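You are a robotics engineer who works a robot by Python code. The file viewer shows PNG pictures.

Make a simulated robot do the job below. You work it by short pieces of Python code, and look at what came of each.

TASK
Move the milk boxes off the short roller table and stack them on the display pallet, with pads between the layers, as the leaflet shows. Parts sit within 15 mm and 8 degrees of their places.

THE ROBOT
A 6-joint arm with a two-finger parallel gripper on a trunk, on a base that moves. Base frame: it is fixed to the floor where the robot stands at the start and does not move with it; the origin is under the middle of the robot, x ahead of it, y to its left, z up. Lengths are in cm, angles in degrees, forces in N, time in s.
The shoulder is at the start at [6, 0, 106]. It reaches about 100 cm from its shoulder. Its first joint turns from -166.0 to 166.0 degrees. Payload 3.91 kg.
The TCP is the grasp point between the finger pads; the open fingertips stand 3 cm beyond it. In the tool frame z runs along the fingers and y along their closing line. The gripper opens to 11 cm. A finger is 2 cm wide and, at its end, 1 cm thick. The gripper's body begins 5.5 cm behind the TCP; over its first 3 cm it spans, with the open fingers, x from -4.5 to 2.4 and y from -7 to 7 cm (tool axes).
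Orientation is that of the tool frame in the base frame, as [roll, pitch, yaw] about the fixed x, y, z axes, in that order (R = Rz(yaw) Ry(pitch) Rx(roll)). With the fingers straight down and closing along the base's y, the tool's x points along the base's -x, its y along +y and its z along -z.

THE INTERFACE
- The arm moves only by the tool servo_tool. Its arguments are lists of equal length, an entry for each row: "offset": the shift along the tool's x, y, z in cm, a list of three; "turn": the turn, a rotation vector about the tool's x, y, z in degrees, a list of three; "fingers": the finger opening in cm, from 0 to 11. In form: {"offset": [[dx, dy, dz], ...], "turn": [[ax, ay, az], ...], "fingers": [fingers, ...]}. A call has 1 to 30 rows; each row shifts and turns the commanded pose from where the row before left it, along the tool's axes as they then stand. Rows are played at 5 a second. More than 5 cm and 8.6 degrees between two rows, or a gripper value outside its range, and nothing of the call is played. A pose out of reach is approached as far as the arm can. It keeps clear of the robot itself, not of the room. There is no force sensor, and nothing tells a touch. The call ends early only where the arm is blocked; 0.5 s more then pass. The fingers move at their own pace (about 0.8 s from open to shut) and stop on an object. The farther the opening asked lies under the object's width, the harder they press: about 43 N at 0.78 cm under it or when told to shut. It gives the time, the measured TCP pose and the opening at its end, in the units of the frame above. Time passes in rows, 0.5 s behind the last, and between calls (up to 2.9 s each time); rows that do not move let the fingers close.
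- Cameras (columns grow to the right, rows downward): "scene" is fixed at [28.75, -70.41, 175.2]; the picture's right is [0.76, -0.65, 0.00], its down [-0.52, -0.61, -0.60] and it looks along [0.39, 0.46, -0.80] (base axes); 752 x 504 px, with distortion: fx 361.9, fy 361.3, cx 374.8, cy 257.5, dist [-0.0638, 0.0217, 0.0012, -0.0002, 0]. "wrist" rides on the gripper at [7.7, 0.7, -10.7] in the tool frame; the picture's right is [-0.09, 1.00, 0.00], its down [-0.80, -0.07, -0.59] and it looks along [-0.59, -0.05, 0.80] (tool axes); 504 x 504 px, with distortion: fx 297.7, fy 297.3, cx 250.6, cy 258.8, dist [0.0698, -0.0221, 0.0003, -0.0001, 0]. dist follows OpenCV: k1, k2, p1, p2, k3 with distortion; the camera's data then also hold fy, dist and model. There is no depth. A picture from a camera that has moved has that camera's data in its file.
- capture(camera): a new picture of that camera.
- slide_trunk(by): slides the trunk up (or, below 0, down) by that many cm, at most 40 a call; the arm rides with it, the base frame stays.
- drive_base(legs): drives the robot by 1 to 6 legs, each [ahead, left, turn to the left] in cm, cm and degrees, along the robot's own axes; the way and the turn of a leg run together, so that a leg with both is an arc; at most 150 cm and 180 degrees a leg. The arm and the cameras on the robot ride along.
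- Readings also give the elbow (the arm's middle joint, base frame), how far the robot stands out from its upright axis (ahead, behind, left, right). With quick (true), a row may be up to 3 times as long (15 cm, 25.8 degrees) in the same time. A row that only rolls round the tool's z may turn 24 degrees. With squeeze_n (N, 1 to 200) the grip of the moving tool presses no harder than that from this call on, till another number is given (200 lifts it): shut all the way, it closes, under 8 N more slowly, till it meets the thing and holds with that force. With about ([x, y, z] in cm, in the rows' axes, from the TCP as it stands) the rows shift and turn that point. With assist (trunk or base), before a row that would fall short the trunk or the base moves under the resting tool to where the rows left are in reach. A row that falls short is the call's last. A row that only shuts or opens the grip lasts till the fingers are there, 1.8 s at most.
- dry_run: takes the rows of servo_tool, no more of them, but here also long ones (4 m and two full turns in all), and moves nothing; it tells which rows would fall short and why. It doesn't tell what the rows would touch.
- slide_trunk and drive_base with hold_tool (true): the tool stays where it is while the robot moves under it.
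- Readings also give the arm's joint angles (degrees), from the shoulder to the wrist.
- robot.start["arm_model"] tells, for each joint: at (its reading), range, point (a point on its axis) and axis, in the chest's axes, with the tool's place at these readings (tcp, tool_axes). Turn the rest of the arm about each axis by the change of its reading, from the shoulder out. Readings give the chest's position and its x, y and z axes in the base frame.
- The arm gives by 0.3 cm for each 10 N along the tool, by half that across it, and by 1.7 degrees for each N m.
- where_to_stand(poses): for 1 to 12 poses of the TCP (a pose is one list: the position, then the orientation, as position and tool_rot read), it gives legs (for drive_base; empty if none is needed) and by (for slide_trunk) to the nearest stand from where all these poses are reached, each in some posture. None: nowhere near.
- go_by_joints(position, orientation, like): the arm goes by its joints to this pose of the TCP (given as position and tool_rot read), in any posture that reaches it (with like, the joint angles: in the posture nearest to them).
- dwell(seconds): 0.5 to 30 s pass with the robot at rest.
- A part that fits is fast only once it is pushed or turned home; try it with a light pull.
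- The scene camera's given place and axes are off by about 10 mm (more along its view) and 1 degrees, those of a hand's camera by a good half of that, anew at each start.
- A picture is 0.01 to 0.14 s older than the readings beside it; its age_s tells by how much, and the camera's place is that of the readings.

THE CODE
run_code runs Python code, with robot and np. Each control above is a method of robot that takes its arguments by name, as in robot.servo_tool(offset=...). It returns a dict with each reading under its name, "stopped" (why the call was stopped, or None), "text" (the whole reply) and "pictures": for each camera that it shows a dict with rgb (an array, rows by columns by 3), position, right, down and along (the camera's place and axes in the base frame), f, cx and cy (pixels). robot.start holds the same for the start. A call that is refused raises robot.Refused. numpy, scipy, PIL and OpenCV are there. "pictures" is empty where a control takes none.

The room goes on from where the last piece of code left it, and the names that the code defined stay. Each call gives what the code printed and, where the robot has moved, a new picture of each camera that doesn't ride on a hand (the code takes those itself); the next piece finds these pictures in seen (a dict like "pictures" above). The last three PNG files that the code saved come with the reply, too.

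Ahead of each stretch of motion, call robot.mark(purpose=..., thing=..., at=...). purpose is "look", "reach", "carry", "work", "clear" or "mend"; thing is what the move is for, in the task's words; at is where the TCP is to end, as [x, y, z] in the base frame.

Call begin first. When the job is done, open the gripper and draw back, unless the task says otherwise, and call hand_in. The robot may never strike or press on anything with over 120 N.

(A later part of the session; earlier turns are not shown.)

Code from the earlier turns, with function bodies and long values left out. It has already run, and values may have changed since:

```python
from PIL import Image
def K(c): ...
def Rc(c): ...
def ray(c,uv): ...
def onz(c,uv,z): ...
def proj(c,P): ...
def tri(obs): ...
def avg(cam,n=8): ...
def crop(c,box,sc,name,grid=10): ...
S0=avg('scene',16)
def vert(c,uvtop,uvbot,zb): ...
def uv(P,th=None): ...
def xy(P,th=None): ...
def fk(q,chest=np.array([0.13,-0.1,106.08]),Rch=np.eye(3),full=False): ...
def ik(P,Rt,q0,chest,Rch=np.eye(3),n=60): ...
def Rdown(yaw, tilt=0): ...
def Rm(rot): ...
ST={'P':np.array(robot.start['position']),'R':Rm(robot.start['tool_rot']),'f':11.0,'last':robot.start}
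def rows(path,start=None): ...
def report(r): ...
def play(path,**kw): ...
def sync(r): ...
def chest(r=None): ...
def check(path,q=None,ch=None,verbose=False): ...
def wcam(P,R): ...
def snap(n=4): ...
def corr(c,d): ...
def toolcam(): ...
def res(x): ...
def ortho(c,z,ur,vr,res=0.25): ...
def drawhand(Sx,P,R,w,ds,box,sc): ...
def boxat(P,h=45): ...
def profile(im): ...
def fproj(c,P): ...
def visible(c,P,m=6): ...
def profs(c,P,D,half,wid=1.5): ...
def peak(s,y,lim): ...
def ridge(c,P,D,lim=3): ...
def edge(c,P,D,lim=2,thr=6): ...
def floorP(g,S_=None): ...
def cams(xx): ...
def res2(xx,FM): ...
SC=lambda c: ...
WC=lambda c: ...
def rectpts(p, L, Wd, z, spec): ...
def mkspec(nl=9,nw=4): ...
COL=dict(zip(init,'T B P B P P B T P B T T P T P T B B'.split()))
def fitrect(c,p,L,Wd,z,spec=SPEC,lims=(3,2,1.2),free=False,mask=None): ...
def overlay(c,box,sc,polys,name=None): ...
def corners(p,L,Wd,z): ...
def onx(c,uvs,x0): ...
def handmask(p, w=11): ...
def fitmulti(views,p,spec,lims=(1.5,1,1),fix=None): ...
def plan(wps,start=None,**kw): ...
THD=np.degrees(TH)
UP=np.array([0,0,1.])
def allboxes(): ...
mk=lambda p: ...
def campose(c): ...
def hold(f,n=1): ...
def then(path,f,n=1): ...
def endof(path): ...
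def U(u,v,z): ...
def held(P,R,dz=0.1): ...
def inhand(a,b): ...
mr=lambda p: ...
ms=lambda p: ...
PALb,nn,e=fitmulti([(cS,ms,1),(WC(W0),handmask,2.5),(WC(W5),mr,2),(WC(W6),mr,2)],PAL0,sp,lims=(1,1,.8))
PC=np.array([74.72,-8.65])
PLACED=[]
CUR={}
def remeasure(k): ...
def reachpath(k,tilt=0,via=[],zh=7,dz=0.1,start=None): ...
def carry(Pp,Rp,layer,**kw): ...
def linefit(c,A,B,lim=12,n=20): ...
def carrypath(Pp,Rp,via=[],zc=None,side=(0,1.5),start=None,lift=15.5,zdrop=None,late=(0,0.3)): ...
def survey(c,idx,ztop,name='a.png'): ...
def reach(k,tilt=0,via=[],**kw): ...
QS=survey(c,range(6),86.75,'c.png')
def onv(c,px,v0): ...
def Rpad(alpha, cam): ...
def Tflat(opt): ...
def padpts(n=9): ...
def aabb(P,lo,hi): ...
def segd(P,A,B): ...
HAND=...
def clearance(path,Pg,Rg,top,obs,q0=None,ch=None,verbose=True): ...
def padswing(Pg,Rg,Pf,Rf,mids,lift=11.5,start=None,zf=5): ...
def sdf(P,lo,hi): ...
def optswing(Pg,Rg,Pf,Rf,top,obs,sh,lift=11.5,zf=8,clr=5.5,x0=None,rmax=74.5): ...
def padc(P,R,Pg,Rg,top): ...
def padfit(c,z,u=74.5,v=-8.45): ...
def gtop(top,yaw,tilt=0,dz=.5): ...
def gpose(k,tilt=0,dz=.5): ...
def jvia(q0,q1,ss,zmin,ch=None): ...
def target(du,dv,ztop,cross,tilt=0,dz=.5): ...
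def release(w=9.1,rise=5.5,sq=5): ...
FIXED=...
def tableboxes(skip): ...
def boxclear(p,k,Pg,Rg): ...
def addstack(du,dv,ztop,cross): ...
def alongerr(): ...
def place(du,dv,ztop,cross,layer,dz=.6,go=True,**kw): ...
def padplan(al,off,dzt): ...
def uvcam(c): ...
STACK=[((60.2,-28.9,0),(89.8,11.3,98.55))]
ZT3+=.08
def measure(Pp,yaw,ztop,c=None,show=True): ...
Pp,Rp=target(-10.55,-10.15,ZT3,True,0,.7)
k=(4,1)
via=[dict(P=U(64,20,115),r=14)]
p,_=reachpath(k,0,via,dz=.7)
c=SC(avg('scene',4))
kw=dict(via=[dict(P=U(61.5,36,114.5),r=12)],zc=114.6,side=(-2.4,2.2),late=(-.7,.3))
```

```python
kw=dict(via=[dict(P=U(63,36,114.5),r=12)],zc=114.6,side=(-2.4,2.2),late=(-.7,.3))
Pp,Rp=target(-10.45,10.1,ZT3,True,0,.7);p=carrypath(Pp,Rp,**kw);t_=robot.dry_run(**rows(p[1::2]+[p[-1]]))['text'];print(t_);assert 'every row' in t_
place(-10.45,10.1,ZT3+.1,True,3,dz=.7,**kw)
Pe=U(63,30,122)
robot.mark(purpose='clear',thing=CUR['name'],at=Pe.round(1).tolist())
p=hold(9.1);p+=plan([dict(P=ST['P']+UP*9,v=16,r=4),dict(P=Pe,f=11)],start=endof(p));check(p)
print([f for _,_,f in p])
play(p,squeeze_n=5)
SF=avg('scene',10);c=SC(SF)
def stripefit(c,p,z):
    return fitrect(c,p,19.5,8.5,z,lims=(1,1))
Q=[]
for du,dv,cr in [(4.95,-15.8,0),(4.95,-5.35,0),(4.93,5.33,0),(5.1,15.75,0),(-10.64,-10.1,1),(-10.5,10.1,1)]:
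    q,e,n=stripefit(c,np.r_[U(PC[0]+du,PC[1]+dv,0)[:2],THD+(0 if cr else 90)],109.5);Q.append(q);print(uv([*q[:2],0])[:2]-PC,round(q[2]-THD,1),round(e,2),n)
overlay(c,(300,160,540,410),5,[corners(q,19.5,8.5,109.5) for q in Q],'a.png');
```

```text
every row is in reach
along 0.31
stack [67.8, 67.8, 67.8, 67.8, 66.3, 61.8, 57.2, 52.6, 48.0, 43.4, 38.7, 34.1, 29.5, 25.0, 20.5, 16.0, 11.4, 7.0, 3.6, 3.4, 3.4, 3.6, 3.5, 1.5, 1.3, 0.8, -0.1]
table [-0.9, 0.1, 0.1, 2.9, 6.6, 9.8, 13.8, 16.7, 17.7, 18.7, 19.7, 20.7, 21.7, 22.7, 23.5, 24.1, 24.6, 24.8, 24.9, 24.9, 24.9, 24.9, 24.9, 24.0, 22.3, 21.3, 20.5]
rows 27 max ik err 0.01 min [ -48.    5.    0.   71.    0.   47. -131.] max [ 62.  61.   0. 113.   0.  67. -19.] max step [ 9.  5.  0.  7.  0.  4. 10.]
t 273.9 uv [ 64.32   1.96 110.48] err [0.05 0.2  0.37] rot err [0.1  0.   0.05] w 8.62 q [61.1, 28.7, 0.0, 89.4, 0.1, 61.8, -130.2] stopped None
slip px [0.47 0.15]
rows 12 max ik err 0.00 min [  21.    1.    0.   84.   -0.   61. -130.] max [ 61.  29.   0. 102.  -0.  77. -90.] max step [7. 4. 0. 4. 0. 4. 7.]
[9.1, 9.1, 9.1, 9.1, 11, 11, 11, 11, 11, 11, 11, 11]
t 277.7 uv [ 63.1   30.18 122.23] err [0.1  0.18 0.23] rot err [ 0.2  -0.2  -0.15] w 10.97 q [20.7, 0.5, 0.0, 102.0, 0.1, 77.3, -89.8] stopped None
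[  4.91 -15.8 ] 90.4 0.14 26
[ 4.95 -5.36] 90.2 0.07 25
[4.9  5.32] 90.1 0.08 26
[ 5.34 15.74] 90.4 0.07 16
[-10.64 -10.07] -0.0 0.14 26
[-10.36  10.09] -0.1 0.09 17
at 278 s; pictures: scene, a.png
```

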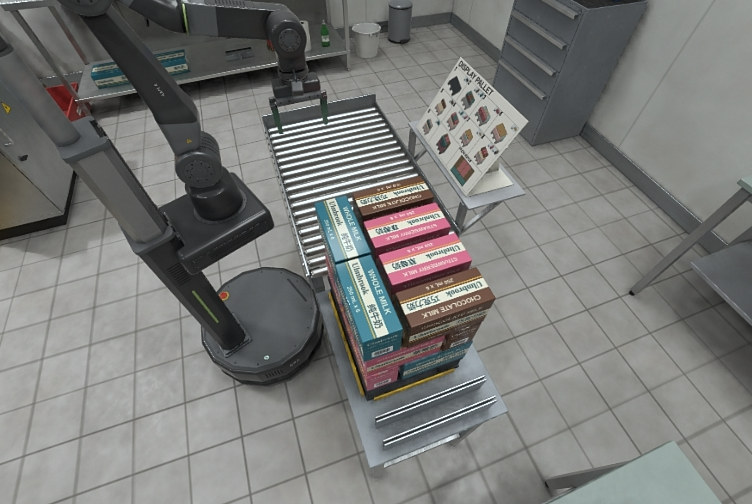

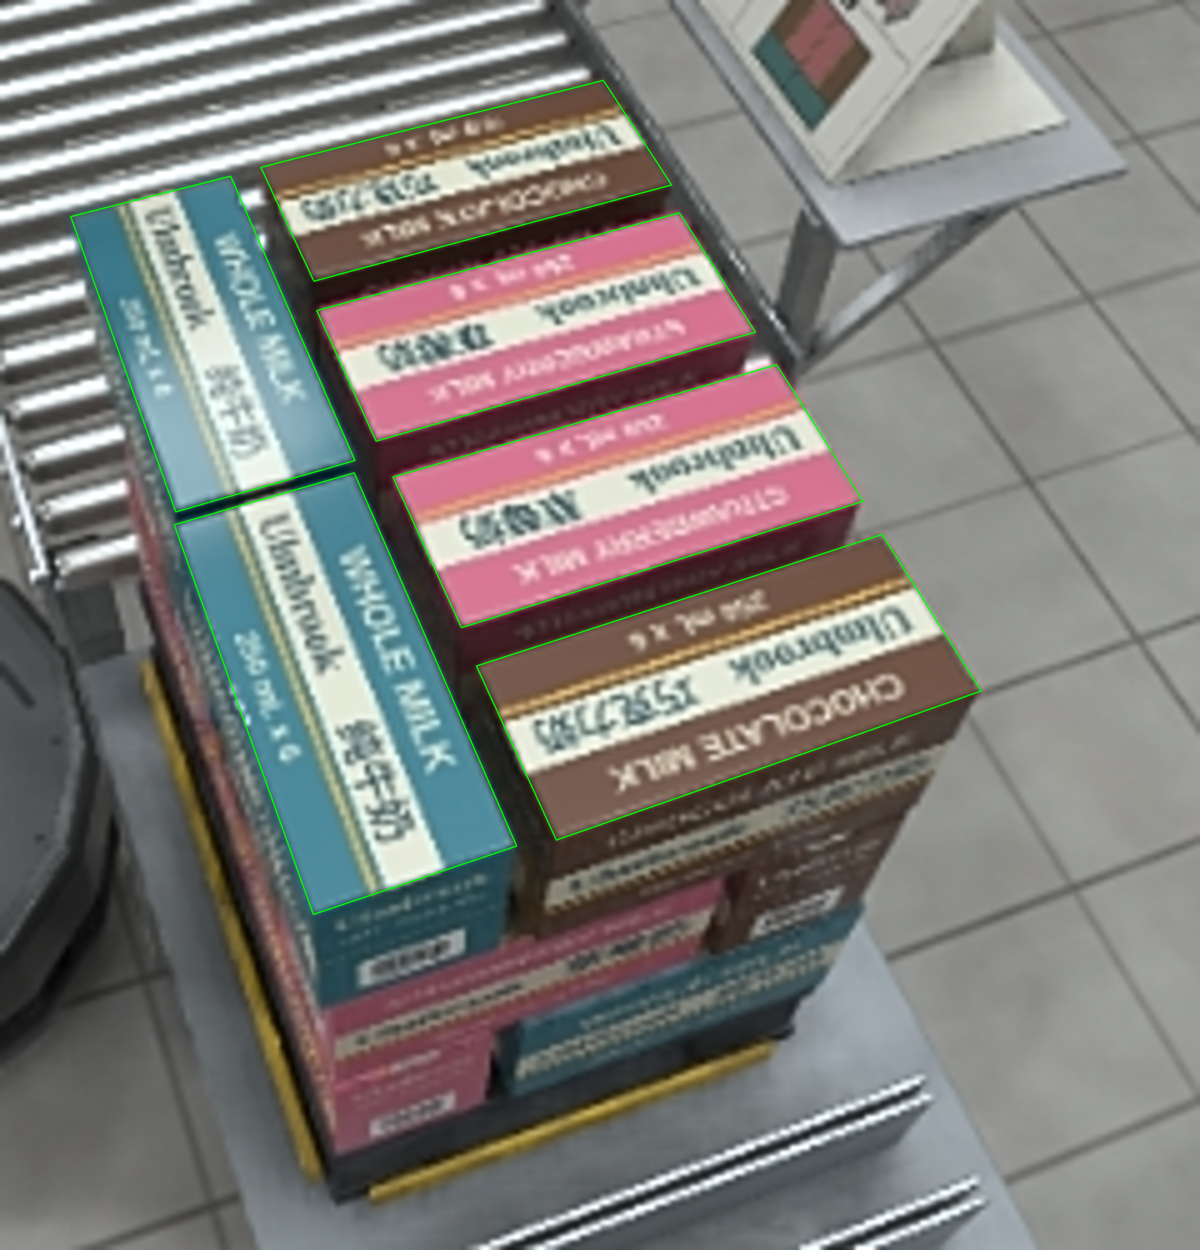

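```python
d=np.abs(SF['rgb'].astype(float)/SF['rgb'][300:,560:].mean()-S0['rgb'].astype(float)/S0['rgb'][300:,560:].mean()).mean(2)
Image.fromarray(np.clip(d*600,0,255).astype(np.uint8)).resize((1504,1008)).save('a.png')
a=overlay(SC(S0),(330,320,490,420),5,[corners(PALb,*PALb[3:])]);b=overlay(SC(SF),(330,320,490,420),5,[corners(PALb,*PALb[3:])])
Image.fromarray(np.hstack([a,b])).save('b.png')
nom=[(4.4,-15.3),(4.4,-5.1),(4.4,5.1),(4.4,15.3),(-9.9,-9.85),(-9.9,9.85)]
print('layer 3',[round(float(np.linalg.norm(uv([*q[:2],0])[:2]-PC-n_)),2) for q,n_ in zip(Q,nom)])
print('layer 1',[round(float(np.linalg.norm(uv([*q[:2],0])[:2]-PC-n_)),2) for q,n_ in zip(QS,nom)])
print([(COL[x[0]],(uv(x[1])[:2]-PC).round().tolist()) for x in PLACED])
```

```text
layer 3 [0.71, 0.61, 0.55, 1.04, 0.77, 0.52]
layer 1 [0.94, 0.96, 0.71, 0.44, 0.46, 0.33]
[('T', [5.0, -16.0]), ('B', [5.0, -5.0]), ('B', [5.0, 5.0]), ('T', [5.0, 16.0]), ('P', [-10.0, -10.0]), ('P', [-10.0, 10.0]), ('B', [10.0, -10.0]), ('B', [10.0, 9.0]), ('P', [-4.0, -15.0]), ('T', [-4.0, -5.0]), ('T', [-4.0, 5.0]), ('P', [-4.0, 15.0]), ('B', [4.0, -15.0]), ('P', [5.0, -5.0]), ('P', [4.0, 5.0]), ('B', [5.0, 16.0]), ('T', [-11.0, -10.0]), ('T', [-10.0, 10.0])]
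at 278 s; pictures: a.png, b.png
```

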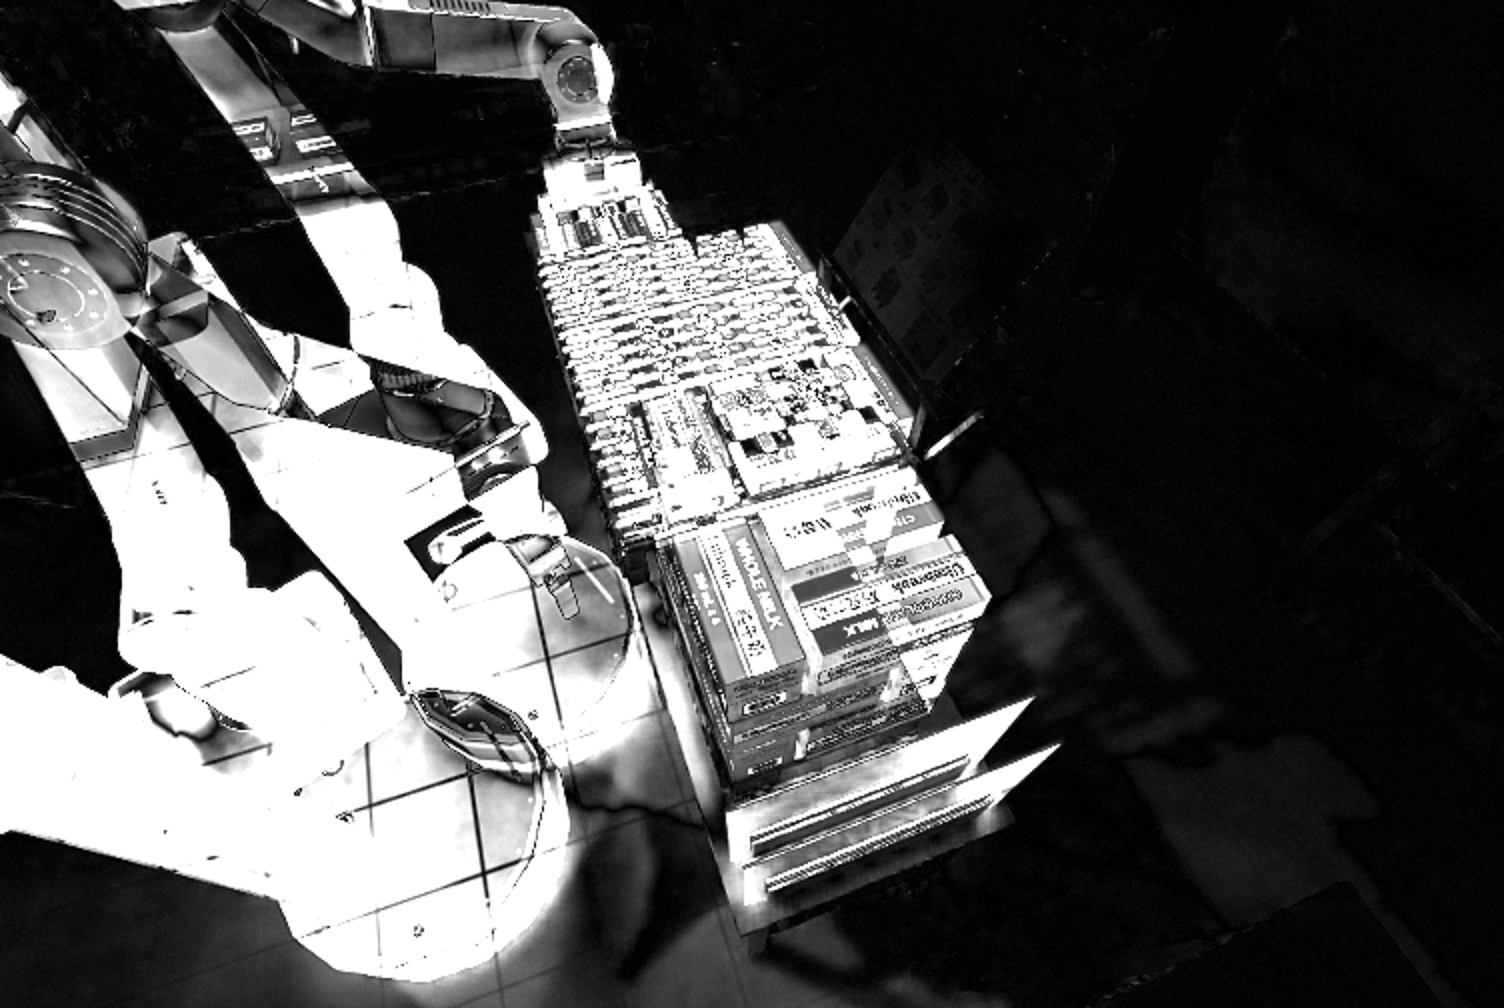

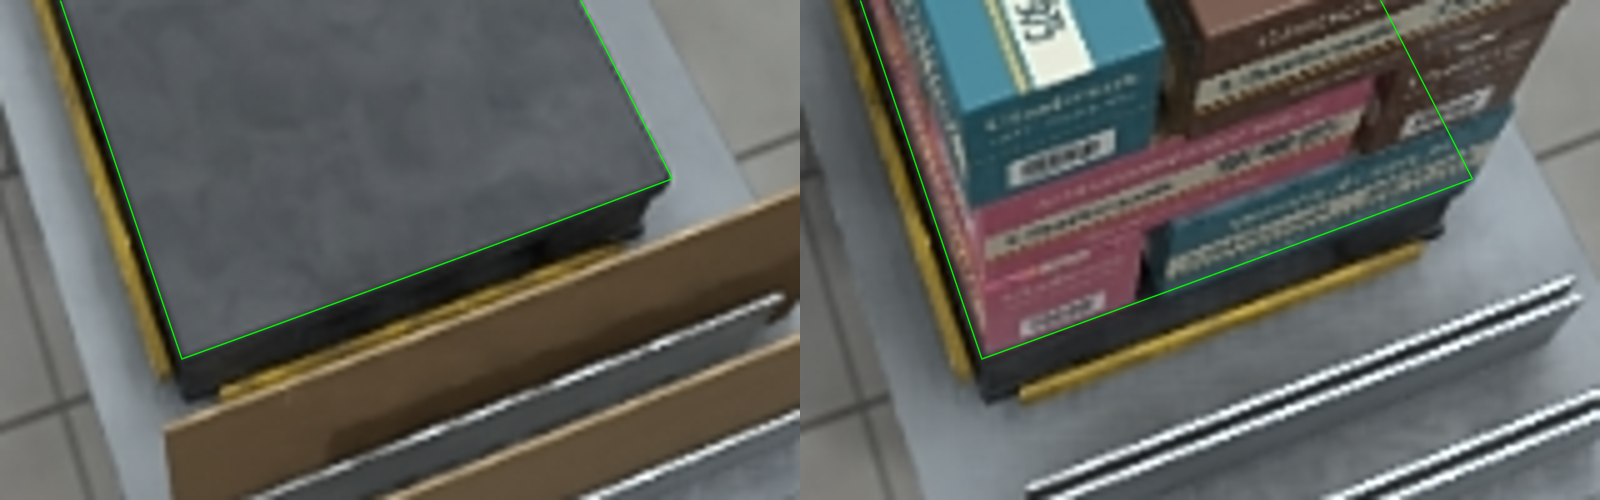

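Request:
hand_in()

```text
Handed in.
```

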